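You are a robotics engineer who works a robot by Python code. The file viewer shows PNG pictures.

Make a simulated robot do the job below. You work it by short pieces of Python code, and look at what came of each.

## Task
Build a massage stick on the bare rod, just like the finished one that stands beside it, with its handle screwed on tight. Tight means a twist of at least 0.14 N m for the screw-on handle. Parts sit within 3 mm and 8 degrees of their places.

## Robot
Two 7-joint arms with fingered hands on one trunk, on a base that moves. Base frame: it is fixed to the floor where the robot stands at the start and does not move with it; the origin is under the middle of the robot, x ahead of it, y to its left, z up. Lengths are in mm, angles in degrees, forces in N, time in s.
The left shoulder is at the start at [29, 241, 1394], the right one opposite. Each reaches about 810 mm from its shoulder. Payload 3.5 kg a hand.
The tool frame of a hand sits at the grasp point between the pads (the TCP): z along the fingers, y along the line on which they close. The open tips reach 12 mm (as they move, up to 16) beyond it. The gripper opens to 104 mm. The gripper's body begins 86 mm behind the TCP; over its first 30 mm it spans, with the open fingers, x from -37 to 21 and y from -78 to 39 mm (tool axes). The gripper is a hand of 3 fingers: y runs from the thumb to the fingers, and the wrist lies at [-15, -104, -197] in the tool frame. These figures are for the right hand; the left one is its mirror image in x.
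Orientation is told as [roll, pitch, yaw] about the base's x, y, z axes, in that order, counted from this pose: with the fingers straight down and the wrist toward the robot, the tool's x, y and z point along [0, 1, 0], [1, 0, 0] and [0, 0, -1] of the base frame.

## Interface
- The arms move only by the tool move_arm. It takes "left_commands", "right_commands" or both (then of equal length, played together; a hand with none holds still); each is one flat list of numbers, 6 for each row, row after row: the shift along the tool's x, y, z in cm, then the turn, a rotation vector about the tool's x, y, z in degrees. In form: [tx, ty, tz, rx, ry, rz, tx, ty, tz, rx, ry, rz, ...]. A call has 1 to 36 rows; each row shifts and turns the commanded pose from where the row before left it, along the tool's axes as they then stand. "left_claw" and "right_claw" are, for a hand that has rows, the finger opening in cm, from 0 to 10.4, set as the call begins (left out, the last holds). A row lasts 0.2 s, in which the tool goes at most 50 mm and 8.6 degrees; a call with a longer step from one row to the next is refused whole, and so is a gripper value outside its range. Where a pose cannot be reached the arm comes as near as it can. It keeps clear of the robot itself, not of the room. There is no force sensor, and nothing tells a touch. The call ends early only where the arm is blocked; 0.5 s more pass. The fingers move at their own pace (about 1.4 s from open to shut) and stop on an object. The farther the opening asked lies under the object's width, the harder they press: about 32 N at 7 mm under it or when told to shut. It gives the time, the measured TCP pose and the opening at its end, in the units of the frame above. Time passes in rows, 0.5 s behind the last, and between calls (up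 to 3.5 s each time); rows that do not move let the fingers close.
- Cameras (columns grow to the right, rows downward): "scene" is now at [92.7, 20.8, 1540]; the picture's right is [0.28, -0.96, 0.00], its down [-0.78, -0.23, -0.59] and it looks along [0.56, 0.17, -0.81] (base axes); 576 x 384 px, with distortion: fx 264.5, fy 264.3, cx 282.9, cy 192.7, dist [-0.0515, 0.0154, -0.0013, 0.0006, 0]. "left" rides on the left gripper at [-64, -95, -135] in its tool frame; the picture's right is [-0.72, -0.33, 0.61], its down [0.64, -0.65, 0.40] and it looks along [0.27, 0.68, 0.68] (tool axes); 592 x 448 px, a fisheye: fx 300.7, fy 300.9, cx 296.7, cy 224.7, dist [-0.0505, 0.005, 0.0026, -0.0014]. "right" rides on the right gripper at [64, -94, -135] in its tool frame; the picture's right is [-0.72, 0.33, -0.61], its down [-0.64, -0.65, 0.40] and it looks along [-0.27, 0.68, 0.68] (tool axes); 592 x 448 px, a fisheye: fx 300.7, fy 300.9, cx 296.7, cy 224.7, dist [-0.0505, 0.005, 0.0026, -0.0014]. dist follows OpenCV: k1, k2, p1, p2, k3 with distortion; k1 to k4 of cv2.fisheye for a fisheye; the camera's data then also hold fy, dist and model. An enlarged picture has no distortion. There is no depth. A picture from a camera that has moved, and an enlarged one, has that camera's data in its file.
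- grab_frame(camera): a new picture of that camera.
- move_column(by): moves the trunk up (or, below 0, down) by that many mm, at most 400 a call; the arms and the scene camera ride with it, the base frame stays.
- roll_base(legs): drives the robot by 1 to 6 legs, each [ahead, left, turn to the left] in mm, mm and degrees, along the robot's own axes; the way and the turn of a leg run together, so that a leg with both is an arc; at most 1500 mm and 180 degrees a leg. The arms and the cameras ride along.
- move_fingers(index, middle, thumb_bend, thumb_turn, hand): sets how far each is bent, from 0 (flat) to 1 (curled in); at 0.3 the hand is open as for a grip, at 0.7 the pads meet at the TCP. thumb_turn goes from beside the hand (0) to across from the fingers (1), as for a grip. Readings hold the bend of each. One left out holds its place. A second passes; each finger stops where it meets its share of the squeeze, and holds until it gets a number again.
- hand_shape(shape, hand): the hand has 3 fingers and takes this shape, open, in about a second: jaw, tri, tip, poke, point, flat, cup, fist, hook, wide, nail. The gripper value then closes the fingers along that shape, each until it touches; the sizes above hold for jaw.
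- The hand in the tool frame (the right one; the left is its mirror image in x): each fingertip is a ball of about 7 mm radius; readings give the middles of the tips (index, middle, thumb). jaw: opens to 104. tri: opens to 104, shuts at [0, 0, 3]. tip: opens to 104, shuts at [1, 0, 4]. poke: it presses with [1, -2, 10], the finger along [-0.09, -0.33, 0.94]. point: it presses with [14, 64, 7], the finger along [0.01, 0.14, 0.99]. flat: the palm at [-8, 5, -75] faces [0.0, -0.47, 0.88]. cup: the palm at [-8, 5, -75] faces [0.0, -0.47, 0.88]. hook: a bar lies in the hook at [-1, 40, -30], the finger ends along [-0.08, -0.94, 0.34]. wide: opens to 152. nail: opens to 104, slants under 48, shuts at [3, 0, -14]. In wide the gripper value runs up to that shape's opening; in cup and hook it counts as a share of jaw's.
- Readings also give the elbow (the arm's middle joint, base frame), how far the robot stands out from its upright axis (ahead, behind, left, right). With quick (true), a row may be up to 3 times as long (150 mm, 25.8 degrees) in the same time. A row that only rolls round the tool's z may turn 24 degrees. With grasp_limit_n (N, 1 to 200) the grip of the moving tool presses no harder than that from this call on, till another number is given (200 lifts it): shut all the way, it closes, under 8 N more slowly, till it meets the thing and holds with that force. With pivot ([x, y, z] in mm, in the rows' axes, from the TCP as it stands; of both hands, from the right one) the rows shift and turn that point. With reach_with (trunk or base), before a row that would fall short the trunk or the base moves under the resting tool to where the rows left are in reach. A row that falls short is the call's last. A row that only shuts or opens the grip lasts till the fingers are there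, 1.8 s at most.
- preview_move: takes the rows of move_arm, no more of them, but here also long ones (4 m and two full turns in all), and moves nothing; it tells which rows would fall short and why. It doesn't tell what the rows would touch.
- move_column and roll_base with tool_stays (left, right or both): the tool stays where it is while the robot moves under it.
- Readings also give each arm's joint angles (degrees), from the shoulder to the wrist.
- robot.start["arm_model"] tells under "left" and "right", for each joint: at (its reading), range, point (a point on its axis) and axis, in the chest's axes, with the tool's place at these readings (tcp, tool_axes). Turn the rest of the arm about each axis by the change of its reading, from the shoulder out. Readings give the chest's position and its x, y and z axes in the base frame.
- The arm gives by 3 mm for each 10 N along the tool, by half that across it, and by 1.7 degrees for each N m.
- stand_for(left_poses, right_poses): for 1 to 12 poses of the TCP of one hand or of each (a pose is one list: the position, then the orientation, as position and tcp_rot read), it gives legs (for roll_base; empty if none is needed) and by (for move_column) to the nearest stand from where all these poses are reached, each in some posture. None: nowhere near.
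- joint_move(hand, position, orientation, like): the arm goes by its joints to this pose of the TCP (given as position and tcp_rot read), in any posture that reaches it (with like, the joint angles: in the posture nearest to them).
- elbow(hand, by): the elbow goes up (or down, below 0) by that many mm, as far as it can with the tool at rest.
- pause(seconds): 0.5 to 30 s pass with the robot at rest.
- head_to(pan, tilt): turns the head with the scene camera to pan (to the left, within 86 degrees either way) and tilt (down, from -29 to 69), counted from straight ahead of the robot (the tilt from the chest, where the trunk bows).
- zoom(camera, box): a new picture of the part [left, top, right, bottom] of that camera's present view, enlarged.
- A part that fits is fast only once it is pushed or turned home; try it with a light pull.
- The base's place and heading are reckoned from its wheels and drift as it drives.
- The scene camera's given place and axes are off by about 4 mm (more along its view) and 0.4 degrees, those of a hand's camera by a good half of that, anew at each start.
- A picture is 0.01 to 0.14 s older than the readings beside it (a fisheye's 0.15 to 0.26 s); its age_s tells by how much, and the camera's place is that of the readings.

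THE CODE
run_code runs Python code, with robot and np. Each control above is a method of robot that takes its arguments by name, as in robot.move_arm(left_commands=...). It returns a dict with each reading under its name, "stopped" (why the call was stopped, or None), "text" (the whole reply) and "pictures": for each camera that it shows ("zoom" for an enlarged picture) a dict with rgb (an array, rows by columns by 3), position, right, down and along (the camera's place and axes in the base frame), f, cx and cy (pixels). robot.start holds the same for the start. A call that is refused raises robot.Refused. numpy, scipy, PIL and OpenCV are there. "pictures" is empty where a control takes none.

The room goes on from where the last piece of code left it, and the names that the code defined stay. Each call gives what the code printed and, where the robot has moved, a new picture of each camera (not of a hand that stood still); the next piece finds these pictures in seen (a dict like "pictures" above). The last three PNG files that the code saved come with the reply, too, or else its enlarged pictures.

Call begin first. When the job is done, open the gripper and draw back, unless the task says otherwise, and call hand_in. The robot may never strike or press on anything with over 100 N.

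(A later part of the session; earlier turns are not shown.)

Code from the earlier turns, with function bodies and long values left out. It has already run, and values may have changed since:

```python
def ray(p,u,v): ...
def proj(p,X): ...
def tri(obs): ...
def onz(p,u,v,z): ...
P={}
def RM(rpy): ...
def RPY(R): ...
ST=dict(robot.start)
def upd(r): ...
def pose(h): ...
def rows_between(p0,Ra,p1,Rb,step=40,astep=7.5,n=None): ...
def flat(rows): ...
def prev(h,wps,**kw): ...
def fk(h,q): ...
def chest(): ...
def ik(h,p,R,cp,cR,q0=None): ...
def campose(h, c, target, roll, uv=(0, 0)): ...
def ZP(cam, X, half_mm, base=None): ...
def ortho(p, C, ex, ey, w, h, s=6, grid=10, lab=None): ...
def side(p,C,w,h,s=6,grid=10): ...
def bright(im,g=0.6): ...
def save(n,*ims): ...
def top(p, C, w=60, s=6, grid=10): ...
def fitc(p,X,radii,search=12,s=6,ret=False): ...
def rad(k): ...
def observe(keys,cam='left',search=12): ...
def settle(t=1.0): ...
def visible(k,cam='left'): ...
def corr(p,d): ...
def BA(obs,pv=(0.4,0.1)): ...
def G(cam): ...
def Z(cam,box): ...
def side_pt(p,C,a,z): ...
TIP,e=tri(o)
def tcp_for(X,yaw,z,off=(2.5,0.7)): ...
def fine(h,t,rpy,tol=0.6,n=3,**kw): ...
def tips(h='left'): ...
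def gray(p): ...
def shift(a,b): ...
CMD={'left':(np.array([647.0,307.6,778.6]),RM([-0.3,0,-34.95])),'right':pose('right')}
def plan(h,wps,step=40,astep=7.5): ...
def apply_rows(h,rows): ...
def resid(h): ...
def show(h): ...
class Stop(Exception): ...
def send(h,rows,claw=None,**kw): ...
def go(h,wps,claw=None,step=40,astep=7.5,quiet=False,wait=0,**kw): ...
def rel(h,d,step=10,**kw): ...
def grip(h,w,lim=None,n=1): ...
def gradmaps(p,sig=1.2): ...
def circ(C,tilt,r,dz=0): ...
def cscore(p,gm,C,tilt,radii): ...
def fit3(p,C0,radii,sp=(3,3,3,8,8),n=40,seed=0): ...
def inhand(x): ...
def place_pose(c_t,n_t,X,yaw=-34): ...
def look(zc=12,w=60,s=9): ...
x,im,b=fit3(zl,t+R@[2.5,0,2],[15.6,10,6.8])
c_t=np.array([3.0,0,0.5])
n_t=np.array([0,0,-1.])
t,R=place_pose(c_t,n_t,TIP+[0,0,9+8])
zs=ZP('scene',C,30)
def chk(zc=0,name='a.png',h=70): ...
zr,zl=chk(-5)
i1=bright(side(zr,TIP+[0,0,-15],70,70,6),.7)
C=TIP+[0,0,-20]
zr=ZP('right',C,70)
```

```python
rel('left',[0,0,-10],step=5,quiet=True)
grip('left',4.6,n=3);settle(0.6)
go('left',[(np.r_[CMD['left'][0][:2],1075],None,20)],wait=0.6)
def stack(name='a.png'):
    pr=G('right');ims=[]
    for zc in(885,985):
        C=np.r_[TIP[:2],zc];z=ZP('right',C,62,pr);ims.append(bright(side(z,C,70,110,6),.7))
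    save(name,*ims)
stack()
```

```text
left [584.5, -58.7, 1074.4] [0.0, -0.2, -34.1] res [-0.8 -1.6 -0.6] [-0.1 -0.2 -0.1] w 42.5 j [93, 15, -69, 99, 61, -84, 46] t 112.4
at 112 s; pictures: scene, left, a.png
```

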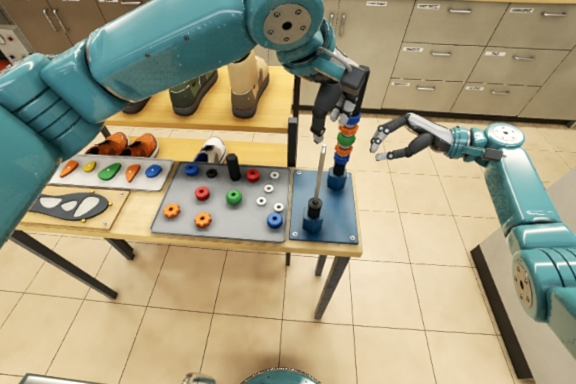

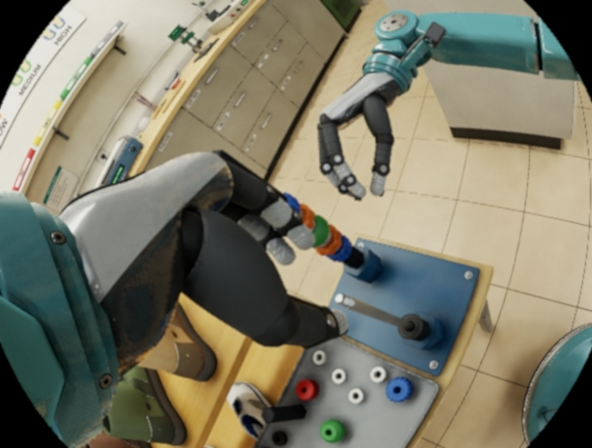

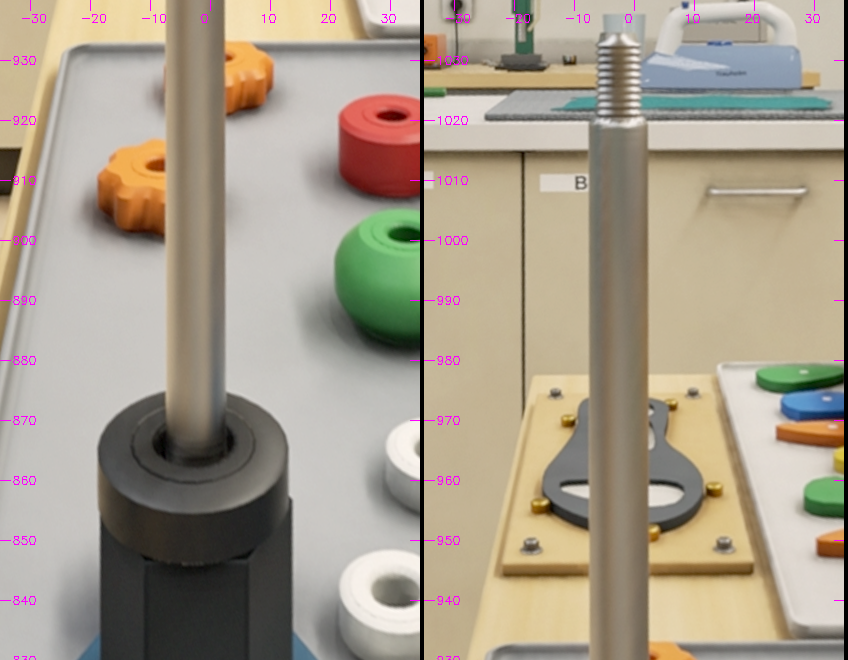

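```python
z1=ZP('left',[600,20,770],50)
go('left',[([586,45,1075],[0,0,-50]),([586,60,950],[0,0,-75]),([586,60,860],[0,0,-75])],claw=5.2,step=30,wait=1.0)
z2=ZP('left',[600,20,770],50)
save('a.png',top(z1,[600,20,770],80,8),top(z2,[600,20,770],80,8))
print(z1['position'],z2['position'])
for zz in(z1,z2): print(fitc(zz,P['blueA'],[9.9,7],8),fitc(zz,P['w1'],[12.4,7],8))
```

```text
left [586.1, 61.3, 859.1] [-0.1, -0.1, -75.1] res [ 0.1  1.3 -0.9] [-0.1  0.1 -0.1] w 51.9 j [66, 34, -69, 91, 80, -58, -28] t 116.1
[ 470.3  -55.7 1211.1] [500.5 136.4 996.4]
[587.6  38.5 786.8] [632.3  33.1 773.7]
[586.   39.  786.8] [630.4  33.3 773.7]
at 116 s; pictures: scene, left, a.png
```

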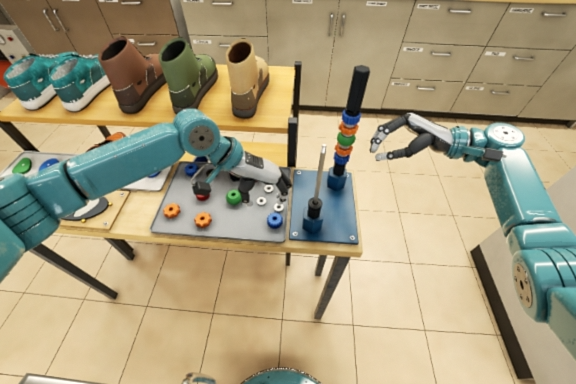

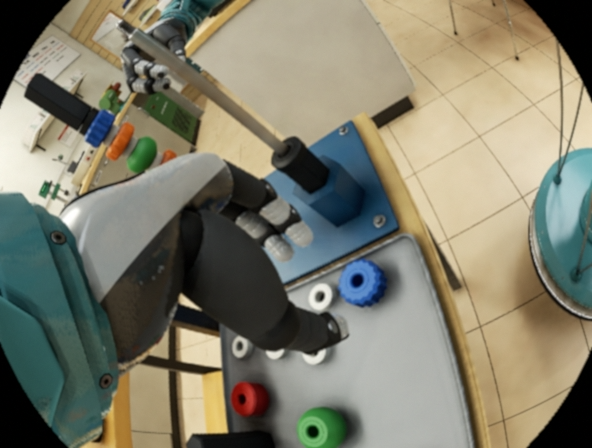

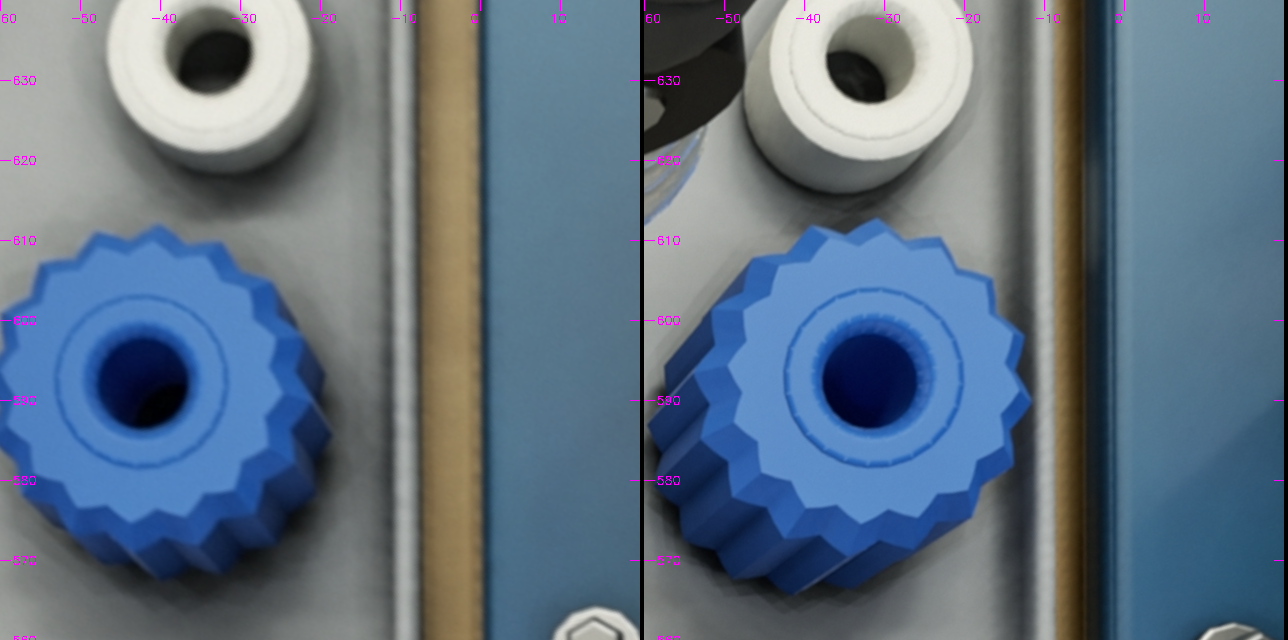

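```python
def hover(k,yaw,opn,radii,zh=None):
    zh=zh or P[k][2]+27
    t=tcp_for(P[k],yaw,zh)
    go('left',[(np.r_[t[:2],max(zh+25,min(CMD['left'][0][2],900))],[0,0,yaw]),(t+[0,0,20],None),(t,None,10)],claw=opn,step=30,wait=1.0)
    z=ZP('left',P[k],45);Y,im=fitc(z,P[k],radii,6,ret=True);print(k,'seen',Y,'d',Y-P[k])
    save('a.png',bright(z['rgb'],.8),bright(im,.8));return Y
def take(k,Y,yaw,zg,lim=10):
    go('left',[(tcp_for(Y,yaw,zg+6),[0,0,yaw],7),(tcp_for(Y,yaw,zg),None,3)],wait=0.5)
    grip('left',0,lim);settle(0.8);show('left');print(ST['left_fingertips'])
    rel('left',[0,0,24],step=6,wait=0.8);print(ST['left_fingertips'])
    z=ZP('left',pose('left')[0],35);save('a.png',bright(z['rgb'],.8));return z
Y=hover('blueA',-65,5.2,[9.9,7])
```

```text
left [582.6, 37.8, 813.1] [0.0, 0.1, -65.0] res [-1.2 -0.5 -0.7] [0.1 0.  0. ] w 51.9 j [61, 31, -72, 90, 67, -52, -13] t 118.5
blueA seen [585.1  38.8 786.8] d [-1.2  0.1  0. ]
at 119 s; pictures: scene, left, a.png
```

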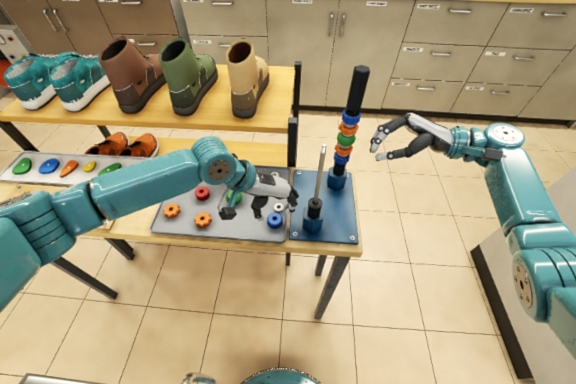

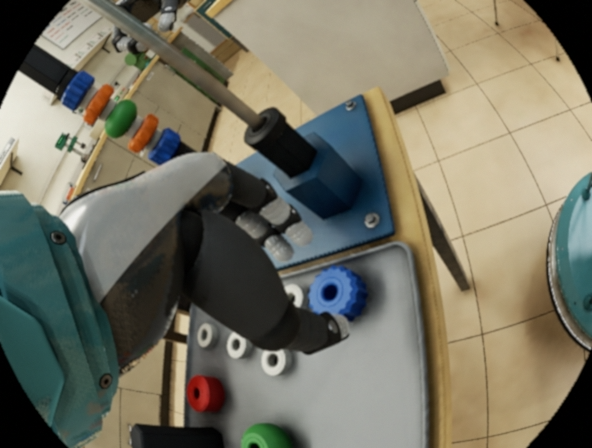

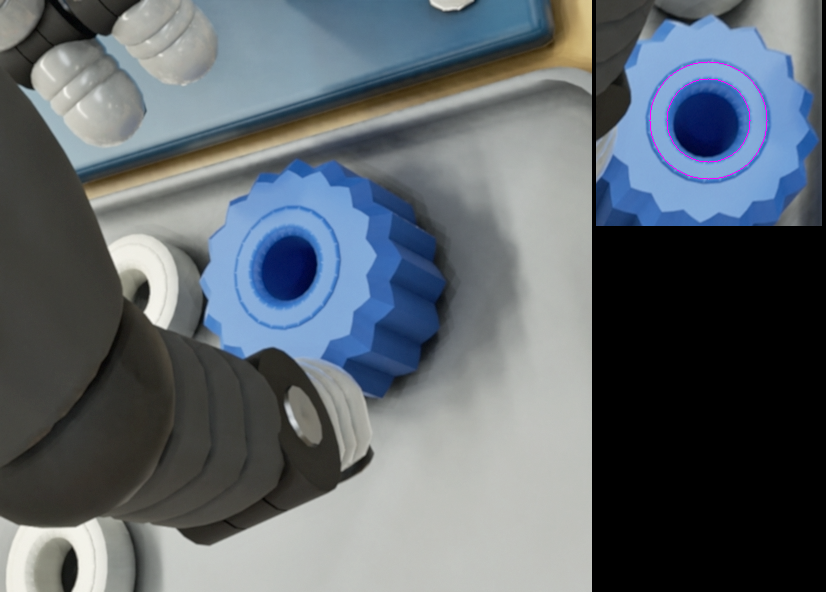

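```python
z=take('blueA',(Y+P['blueA'])/2+[0.5,0,0],-65,784.0)
```

```text
left [583.9, 38.4, 782.4] [0.0, 0.1, -65.0] res [ 0.2  0.1 -1.6] [0.1 0.  0. ] w 51.9 j [60, 30, -74, 86, 67, -48, -15] t 120.5
left [584.0, 38.5, 782.5] [0.0, 0.0, -65.0] res [ 0.3  0.2 -1.5] [0. 0. 0.] w 30.0 j [60, 30, -74, 86, 67, -48, -15] t 122.6
[[-6.4, 21.0, 3.9], [11.7, 22.3, 4.4], [-0.4, -24.6, 3.4]]
left [582.5, 38.5, 805.8] [0.0, 0.1, -65.0] res [-1.2  0.2 -2.2] [0.1 0.  0. ] w 29.9 j [61, 31, -73, 90, 67, -50, -13] t 124.6
[[-6.4, 21.0, 3.9], [11.7, 22.3, 4.4], [-0.4, -24.6, 3.4]]
at 125 s; pictures: scene, left, a.png
```

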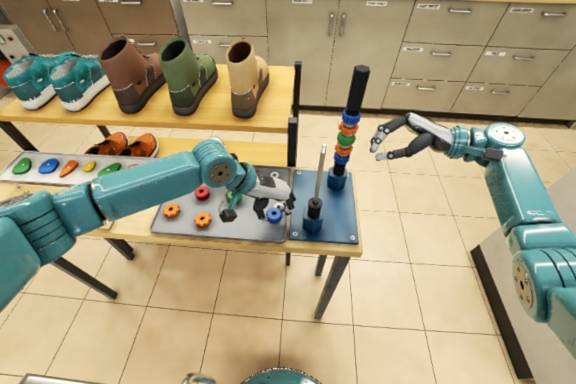

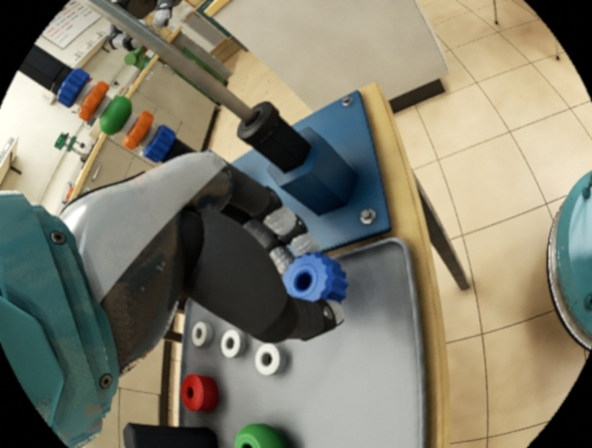

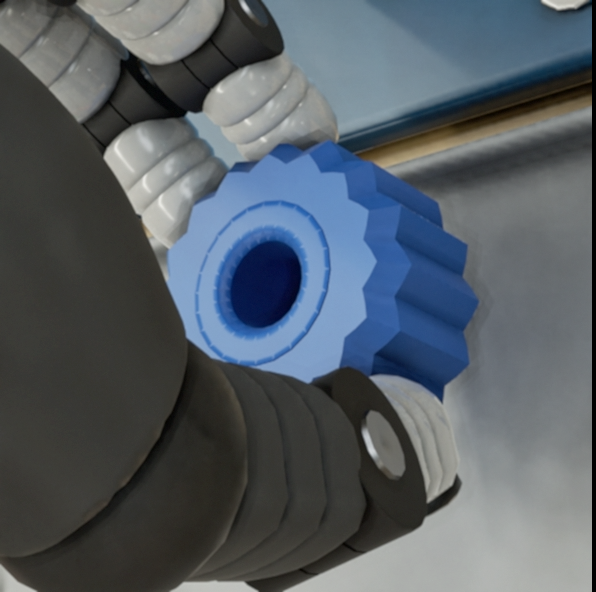

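```python
RODC=np.array([587.0,-54.2,1032.0])  # rod tip in commanded coordinates
def hand_center(zt,radii,z=None):
    t,R=pose('left');z=z or ZP('left',t,35);X=t+R@[2.5,0,zt];Y,im=fitc(z,X,radii,6,ret=True);return R.T@(Y-t),im
def to_rod(zt,H,radii,gap=6,via=None):
    global c_t
    c_t,im=hand_center(zt,radii);print('in hand',c_t)
    t,R=place_pose(c_t,np.array([0,0,-1.]),RODC+[0,0,H+gap])
    p=CMD['left'][0]
    w=[(np.r_[p[:2],p[2]+40],None,20)]+(via or [])+[([595,70,max(t[2]+20,1075)],R),(t+[0,0,20],R),(t,R,10)]
    go('left',w,step=30,wait=1.0);views(H+gap)
def views(top,name='a.png'):
    C=TIP+[0,0,top/2-8];zr=ZP('right',C,40);zl=ZP('left',C,40)
    save(name,bright(side(zr,C,70,80,9),.7),bright(side(zl,C,70,80,9),.7))
to_rod(-4,23,[10.2,7.2],via=[([595,70,930],None)])
```

```text
in hand [ 2.2 -0.3 -4. ]
left [585.9, -56.3, 1054.5] [0.0, 0.2, -33.9] res [-0.1 -0.2 -2.5] [0.1 0.2 0.1] w 30.4 j [90, 15, -69, 100, 58, -84, 46] t 129.3
at 129 s; pictures: scene, left, a.png
```

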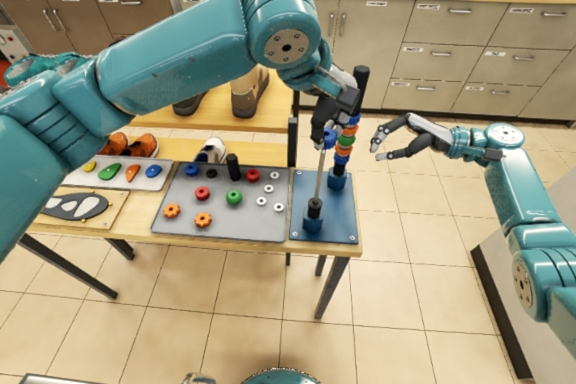

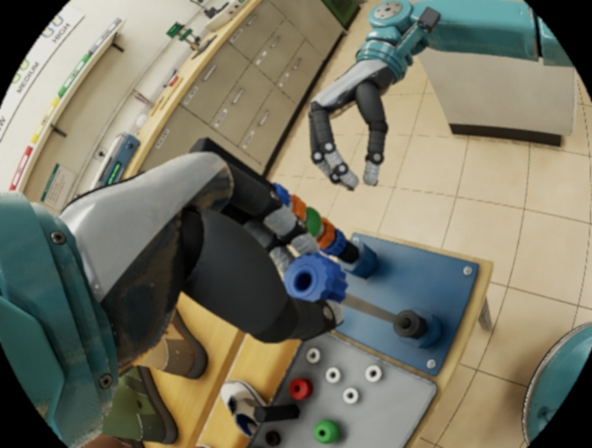

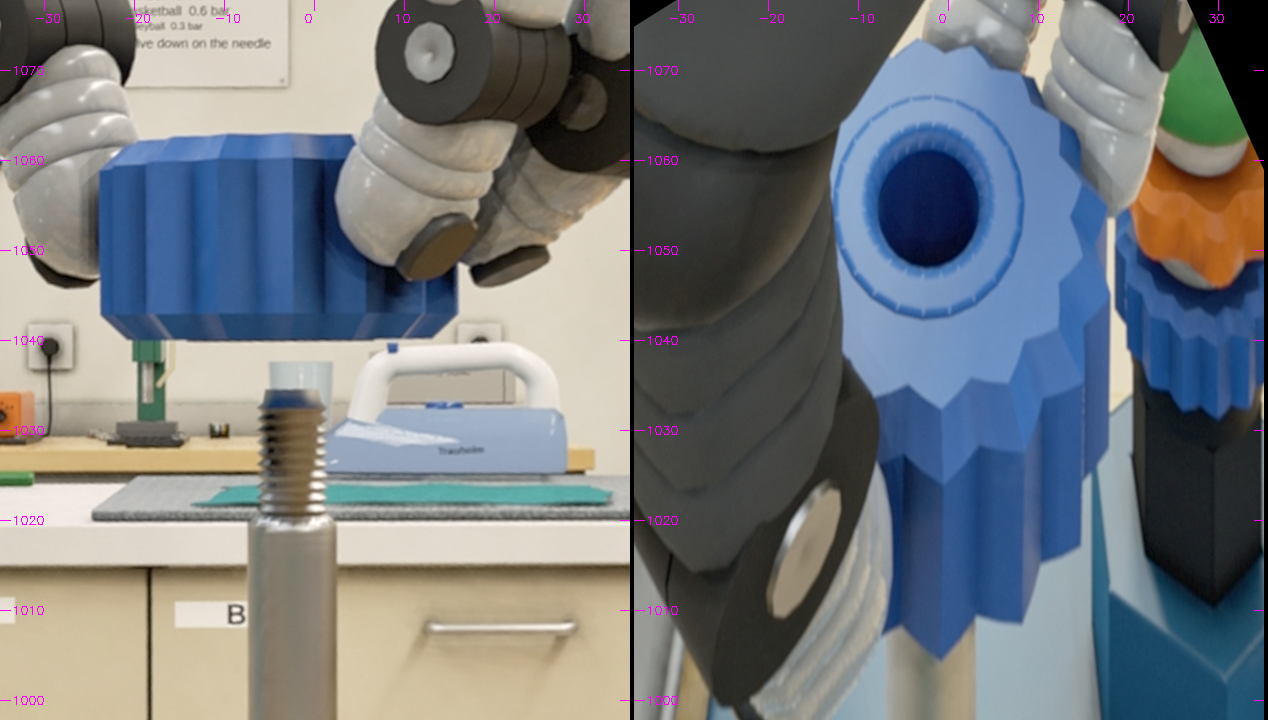

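```python
def thread(dx,dy,first=17,zend=967,opn=5.4):
    rel('left',[dx,dy,0],quiet=True)
    ims=[]
    for d in(first,12,12):
        rel('left',[0,0,-d],step=4,wait=0.5)
        C=TIP+[0,0,-5];zr=ZP('right',C,45);ims.append(bright(side(zr,C,70,80,5),.7))
        if resid('left')[0][2]>1.8: print('snag?');save('a.png',*ims);return False
    go('left',[(np.r_[CMD['left'][0][:2],zend],None,7)],wait=0.5)
    C=TIP+[0,0,-35];zr=ZP('right',C,70);ims.append(bright(side(zr,C,110,133,3),.7));save('a.png',*ims);return True
def release(opn):
    grip('left',opn,n=3);settle(0.6)
    go('left',[(np.r_[CMD['left'][0][:2],1075],None,20)],wait=0.6);stack('b.png')
ok=thread(1.4,-0.2)
```

```text
left [587.5, -55.6, 1039.2] [-0.1, 0.2, -34.0] res [ 0.1  0.7 -0.8] [0.  0.2 0. ] w 30.3 j [88, 15, -70, 100, 56, -83, 46] t 131.4
left [586.6, -56.7, 1026.8] [-0.1, 0.2, -34.0] res [-0.8 -0.4 -1.2] [0.  0.2 0. ] w 30.3 j [87, 15, -71, 100, 55, -82, 46] t 132.8
left [586.4, -56.1, 1014.4] [-0.1, 0.2, -33.9] res [-1.   0.2 -1.6] [0.  0.2 0.1] w 30.3 j [85, 16, -72, 101, 54, -81, 46] t 134.4
left [587.4, -55.2, 965.9] [-0.2, 0.2, -33.9] res [-0.   1.1 -1.1] [-0.1  0.3  0.1] w 28.3 j [81, 16, -76, 100, 49, -76, 47] t 136.9
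at 137 s; pictures: scene, left, a.png
```

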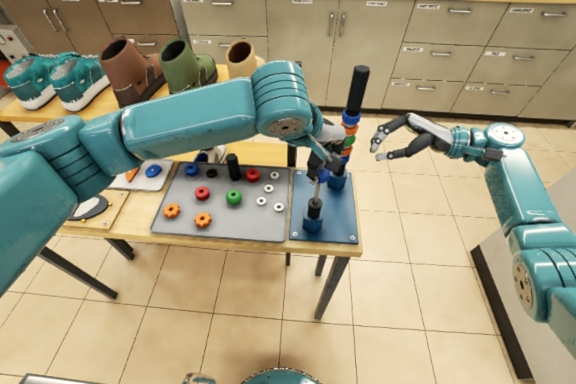

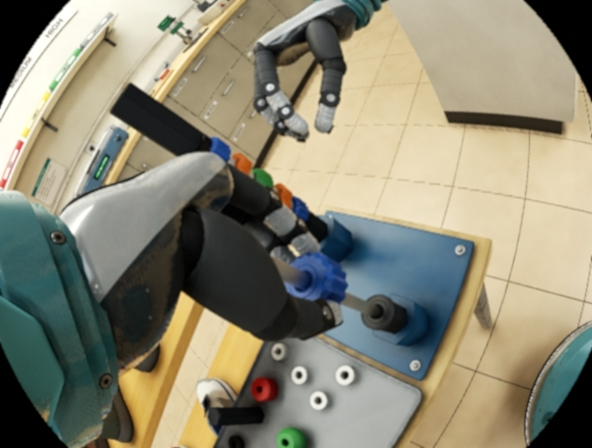

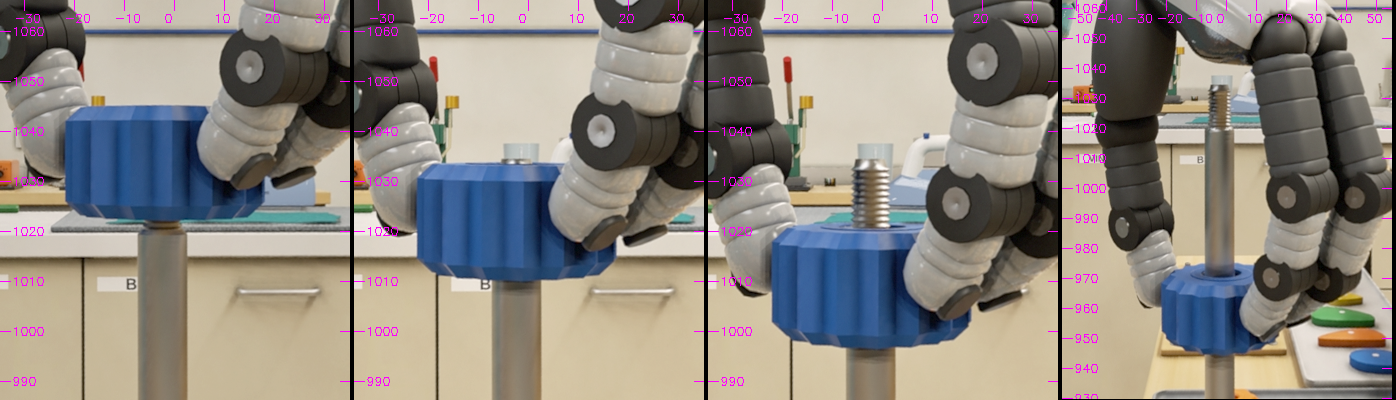

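```python
release(5.4)
go('left',[([610,70,1075],[0,0,-20]),([631,60,900],[0,0,-5])],claw=3.8,step=30,quiet=True)
Y=hover('w1',-5,3.8,[12.4,7])
```

```text
left [586.9, -55.1, 1074.1] [0.0, 0.1, -34.0] res [-0.5  1.2 -0.9] [0.1 0.1 0. ] w 53.0 j [91, 14, -67, 99, 60, -86, 45] t 141.6
left [628.0, 32.2, 799.0] [0.1, -0.1, -5.3] res [-2.1  1.4 -1.7] [ 0.1 -0.1 -0.3] w 39.2 j [64, 21, -82, 89, 24, -70, 70] t 146.8
w1 seen [632.4  34.1 773.7] d [1.4 0.9 0. ]
at 147 s; pictures: scene, left, b.png, a.png
```

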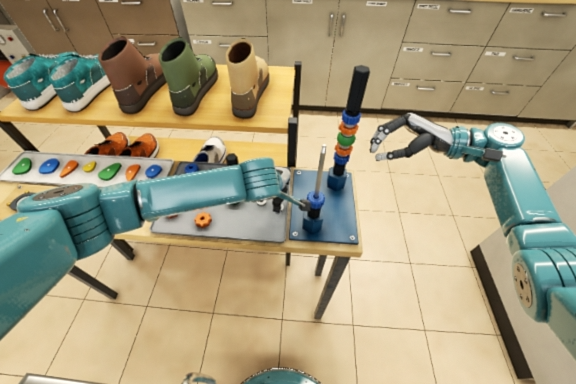

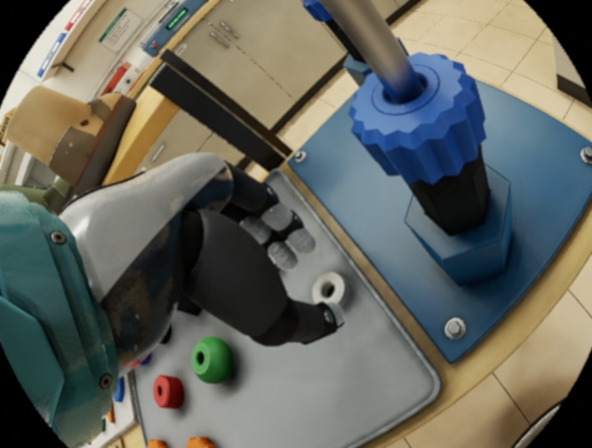

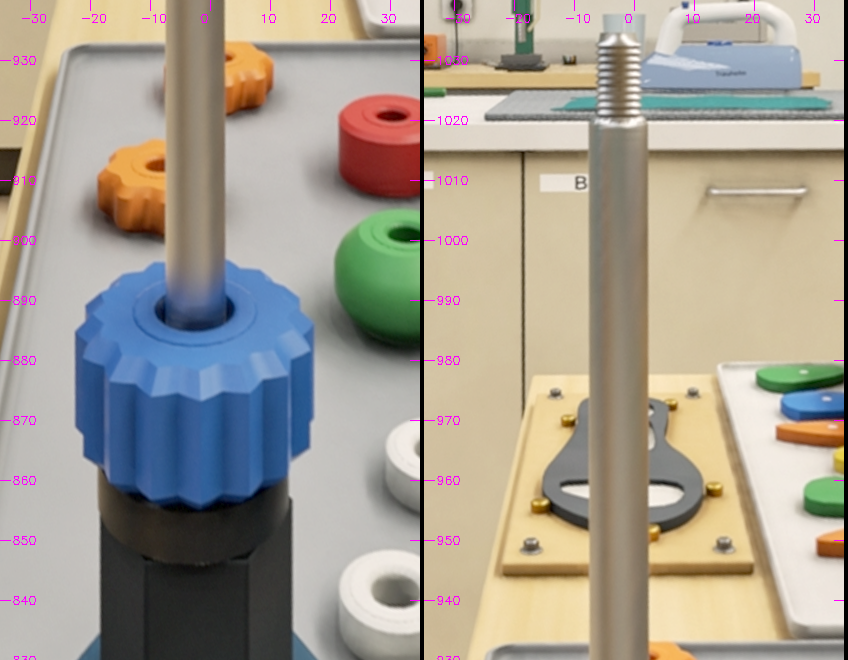

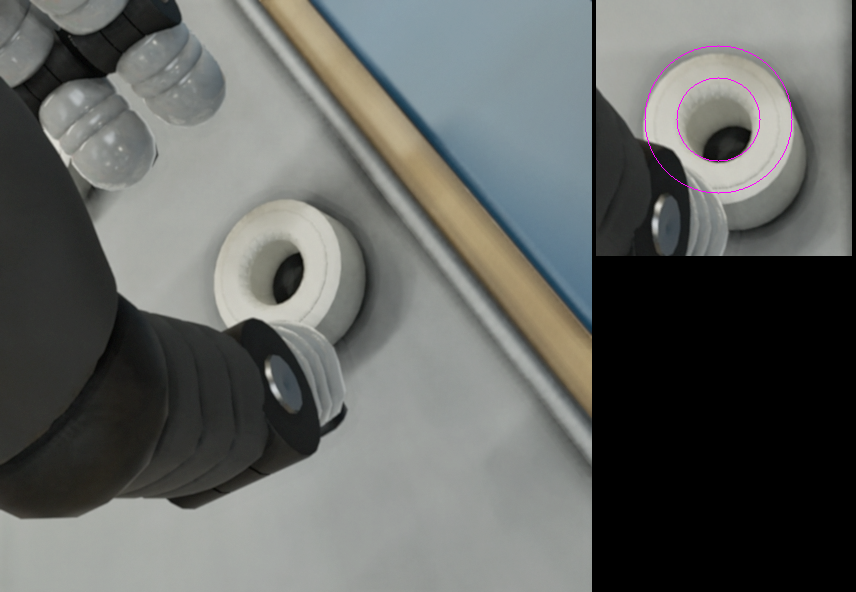

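```python
z=take('w1',np.array([631.7,33.4,773.7]),-5,776.8)
```

```text
left [630.9, 31.8, 774.7] [0.0, -0.1, -5.3] res [ 0.1  0.8 -2.1] [-0.  -0.1 -0.3] w 38.7 j [63, 20, -83, 85, 23, -66, 70] t 148.6
left [630.2, 31.9, 776.7] [0.0, 0.0, -5.3] res [-0.6  0.9 -0.1] [ 0.   0.  -0.3] w 17.0 j [63, 20, -83, 85, 23, -66, 70] t 150.1
[[-6.3, 14.1, 4.4], [12.3, 15.1, 3.9], [0.7, -16.7, 3.0]]
left [630.9, 30.9, 799.9] [0.1, -0.1, -5.3] res [ 0.1 -0.1 -0.9] [ 0.1 -0.1 -0.3] w 17.1 j [65, 21, -82, 89, 25, -69, 70] t 152.2
[[-6.3, 14.1, 4.4], [10.8, 15.9, 3.9], [0.7, -16.7, 3.0]]
at 152 s; pictures: scene, left, a.png
```

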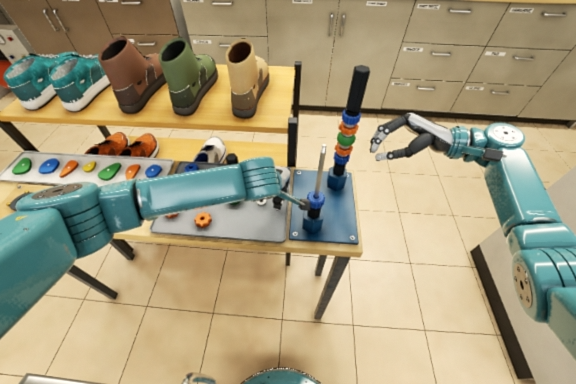

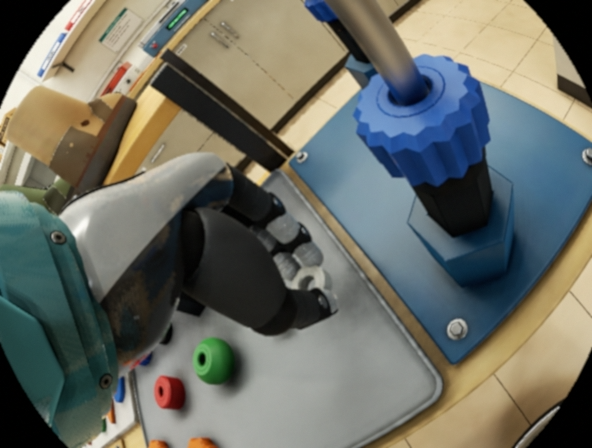

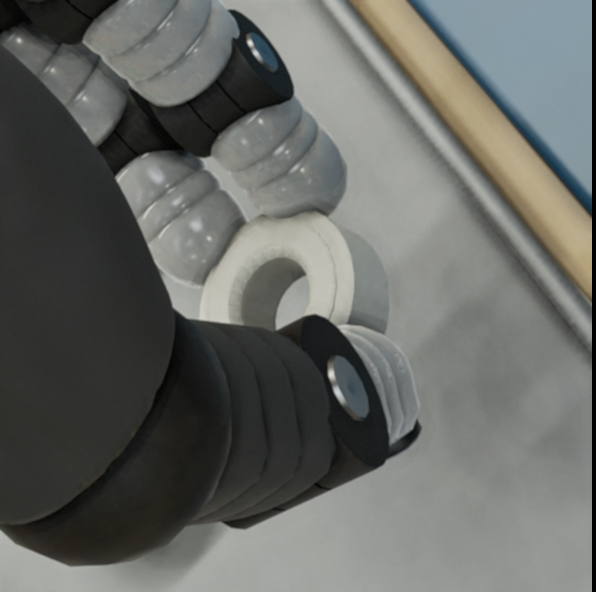

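```python
to_rod(2.0,9,[12.2,7],via=[([625,80,900],None)])
```

```text
in hand [ 5.2 -0.8  2. ]
left [584.4, -58.0, 1048.4] [0.2, -0.2, -34.2] res [-0.4  1.  -0.6] [ 0.1 -0.3 -0.2] w 16.1 j [91, 15, -72, 100, 59, -82, 47] t 157.2
at 157 s; pictures: scene, left, a.png
```

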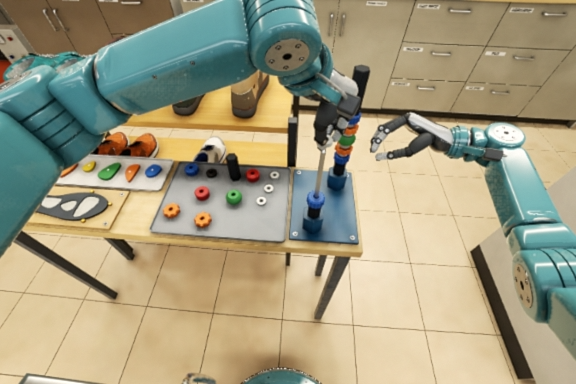

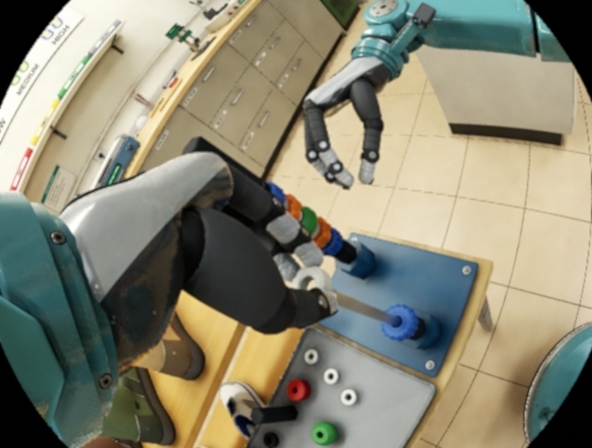

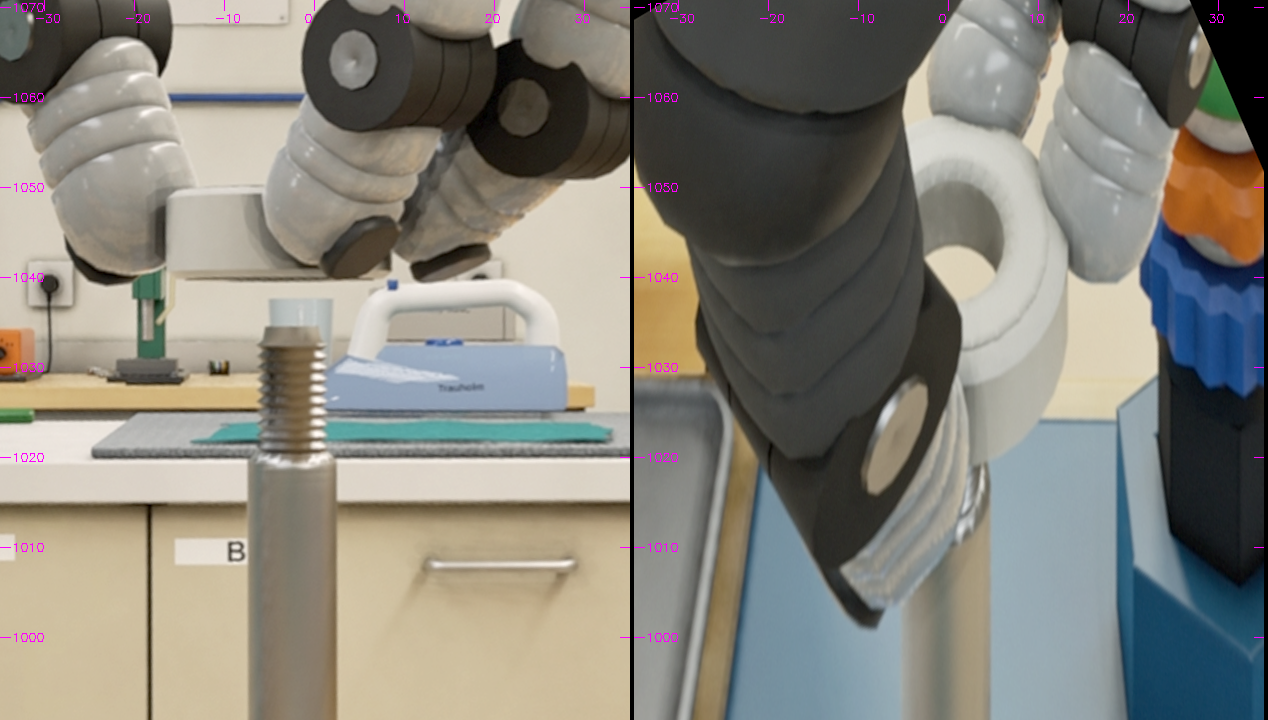

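```python
ok=thread(1.5,0.95,first=15)
```

```text
left [585.3, -57.3, 1031.7] [0.2, -0.2, -34.2] res [-1.   0.7 -2.3] [ 0.1 -0.3 -0.2] w 16.1 j [90, 16, -73, 101, 57, -81, 47] t 159.3
left [585.7, -57.5, 1020.1] [0.2, -0.2, -34.2] res [-0.6  0.5 -1.9] [ 0.1 -0.3 -0.2] w 16.1 j [88, 16, -74, 101, 56, -80, 47] t 160.7
left [585.7, -57.4, 1007.2] [0.2, -0.2, -34.2] res [-0.6  0.6 -2.8] [ 0.1 -0.3 -0.2] w 16.2 j [87, 16, -74, 101, 54, -79, 47] t 162.3
left [585.5, -57.6, 966.6] [0.2, -0.2, -34.2] res [-0.8  0.4 -0.4] [ 0.1 -0.3 -0.2] w 15.7 j [82, 17, -77, 101, 50, -75, 48] t 164.6
at 165 s; pictures: scene, left, a.png
```

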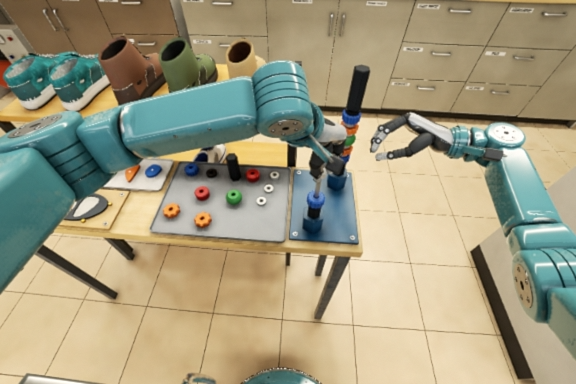

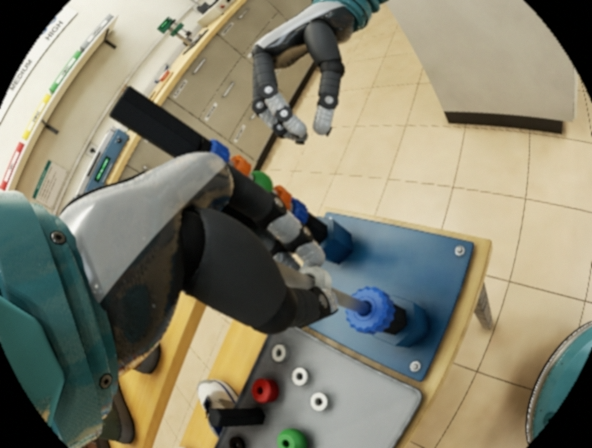

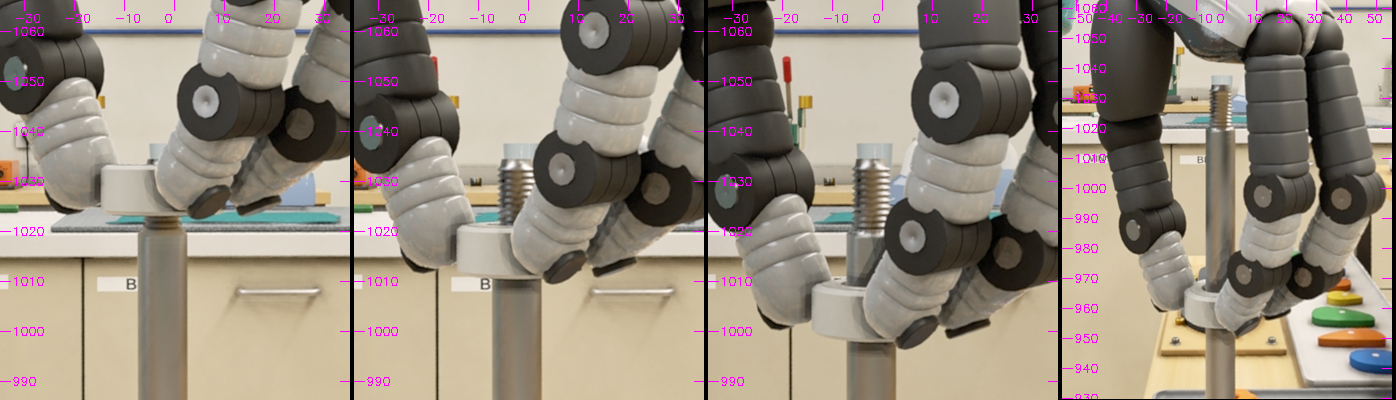

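```python
RODC=RODC+[1.3,0.3,0]
release(4.0)
go('left',[([600,80,1075],[0,0,-45]),([590,215,900],[0,0,-65])],claw=5.6,step=30,quiet=True)
Y=hover('orA',-65,5.6,[10.1,7.1])
```

```text
left [585.1, -57.8, 1073.3] [0.2, -0.2, -34.2] res [-1.2  0.2 -1.7] [ 0.1 -0.3 -0.2] w 40.5 j [94, 15, -70, 99, 62, -84, 46] t 169.3
left [570.5, 222.1, 806.8] [0.1, -0.3, -64.8] res [-0.6  0.8 -1.6] [-0.2 -0.2  0.2] w 54.4 j [55, 55, -65, 92, 90, -49, -42] t 175.0
orA seen [571.8 221.2 781.4] d [-1.8 -0.5  0. ]
at 175 s; pictures: scene, left, b.png, a.png
```

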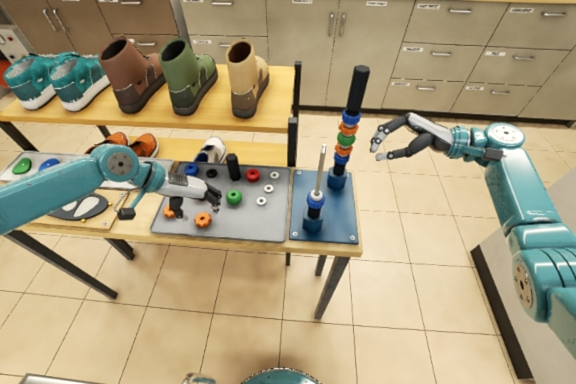

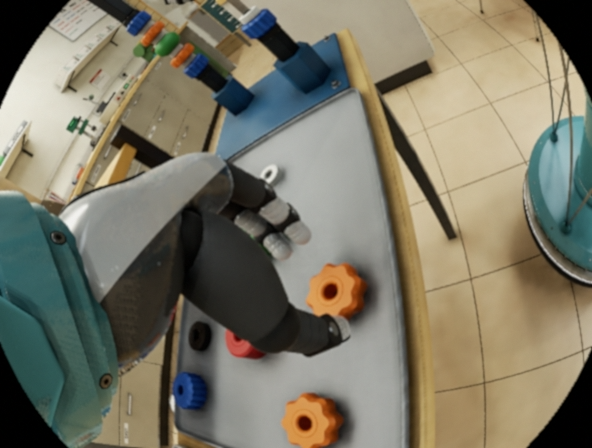

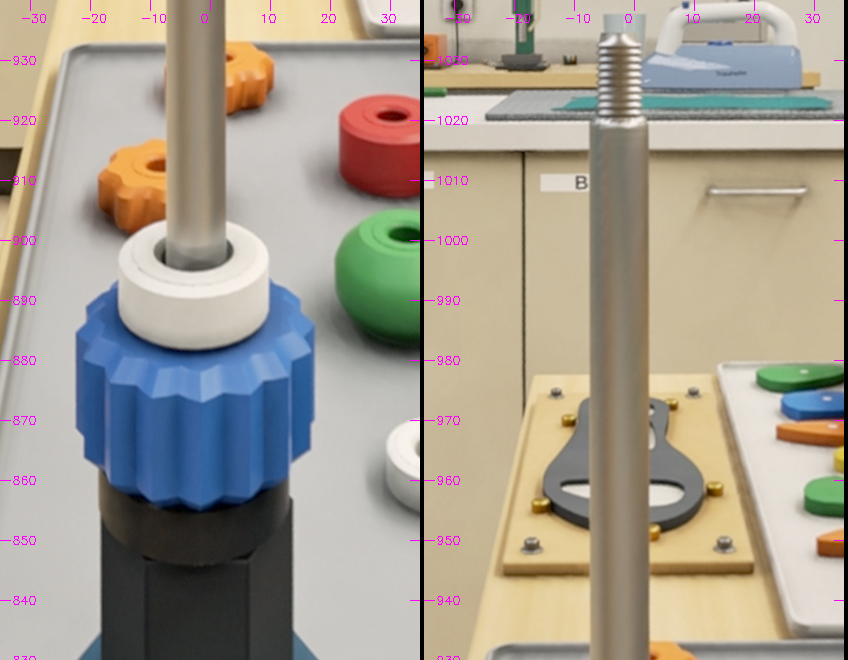

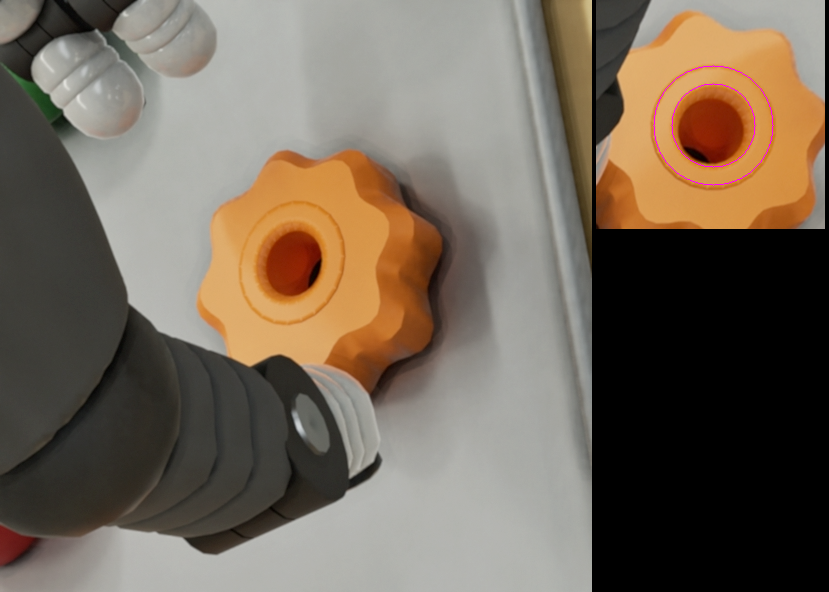

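```python
z=take('orA',np.array([573.0,221.2,781.4]),-65,779.0);save('b.png',z['rgb'])
if ST['left_width']>28: to_rod(-3.3,17,[10.3,7.2],via=[([590,180,950],None)])
```

```text
left [570.4, 222.2, 779.2] [0.1, -0.3, -64.8] res [-0.   1.4  0.2] [-0.2 -0.2  0.2] w 54.4 j [52, 53, -65, 88, 90, -46, -46] t 176.9
left [570.4, 222.3, 779.2] [0.1, -0.3, -64.8] res [-0.   1.5  0.2] [-0.2 -0.2  0.2] w 36.0 j [52, 53, -65, 88, 90, -46, -45] t 179.0
[[-5.8, 23.0, 3.8], [10.9, 23.5, 4.2], [0.0, -27.5, 2.7]]
left [569.7, 222.1, 800.6] [0.1, -0.3, -64.8] res [-0.7  1.3 -2.4] [-0.2 -0.2  0.2] w 35.8 j [54, 55, -65, 92, 90, -49, -42] t 181.1
[[-6.6, 23.0, 3.8], [10.9, 23.5, 4.2], [0.0, -27.5, 2.7]]
in hand [ 3.8  1.5 -3.3]
left [583.8, -56.2, 1051.1] [0.3, -0.1, -34.2] res [-1.1 -0.  -0.6] [ 0.2 -0.3 -0.2] w 33.9 j [91, 16, -71, 101, 59, -83, 47] t 186.2
at 186 s; pictures: scene, left, b.png, a.png
```

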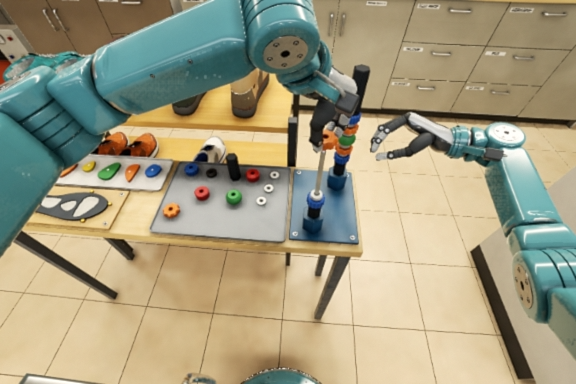

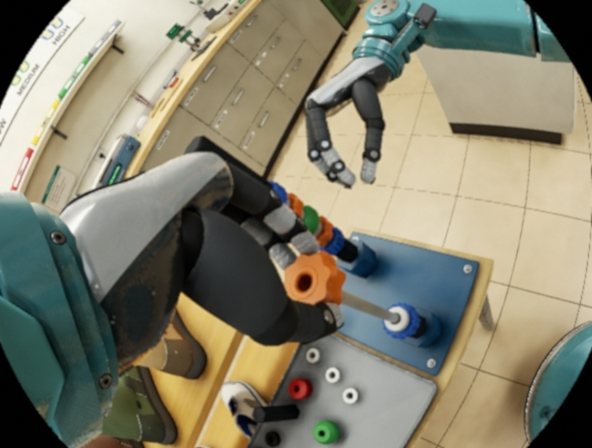

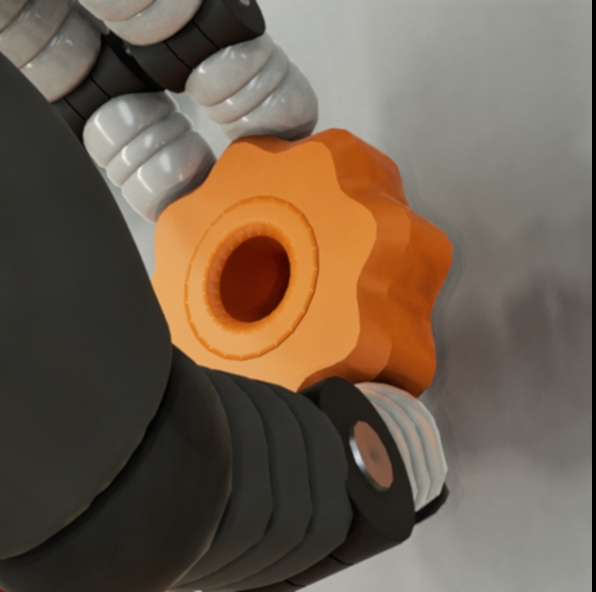

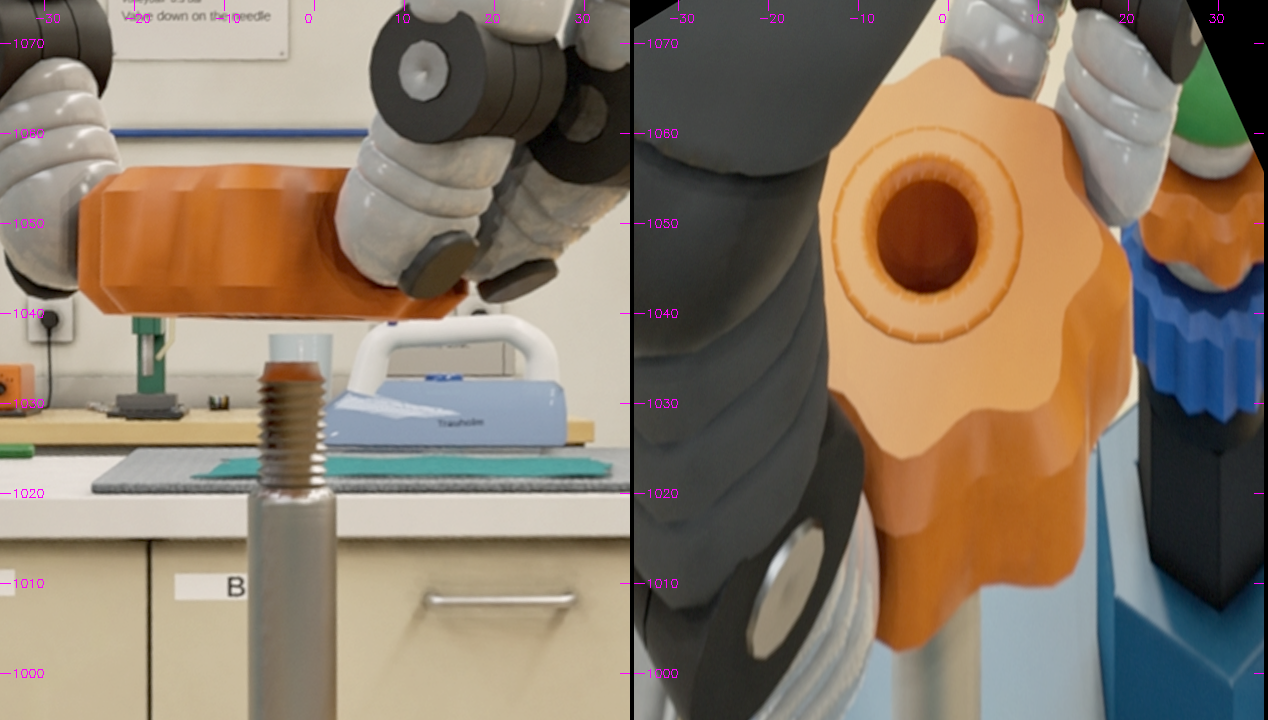

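```python
ok=thread(2.0,-1.0,first=16)
```

```text
left [586.8, -57.4, 1033.5] [0.3, -0.1, -34.2] res [-0.1 -0.2 -2.2] [ 0.2 -0.3 -0.2] w 33.9 j [89, 16, -72, 101, 57, -81, 47] t 188.3
left [586.1, -57.3, 1020.7] [0.3, -0.1, -34.2] res [-0.8 -0.1 -3. ] [ 0.2 -0.3 -0.2] w 34.6 j [88, 16, -73, 101, 56, -80, 47] t 189.7
left [586.0, -57.7, 1009.2] [0.3, -0.1, -34.1] res [-0.9 -0.5 -2.5] [ 0.2 -0.3 -0.1] w 34.8 j [87, 16, -74, 101, 54, -80, 47] t 191.2
left [585.7, -55.7, 964.7] [0.3, -0.1, -34.2] res [-1.2  1.5 -2.3] [ 0.2 -0.3 -0.2] w 35.0 j [82, 17, -77, 101, 49, -75, 48] t 193.5
at 194 s; pictures: scene, left, a.png
```

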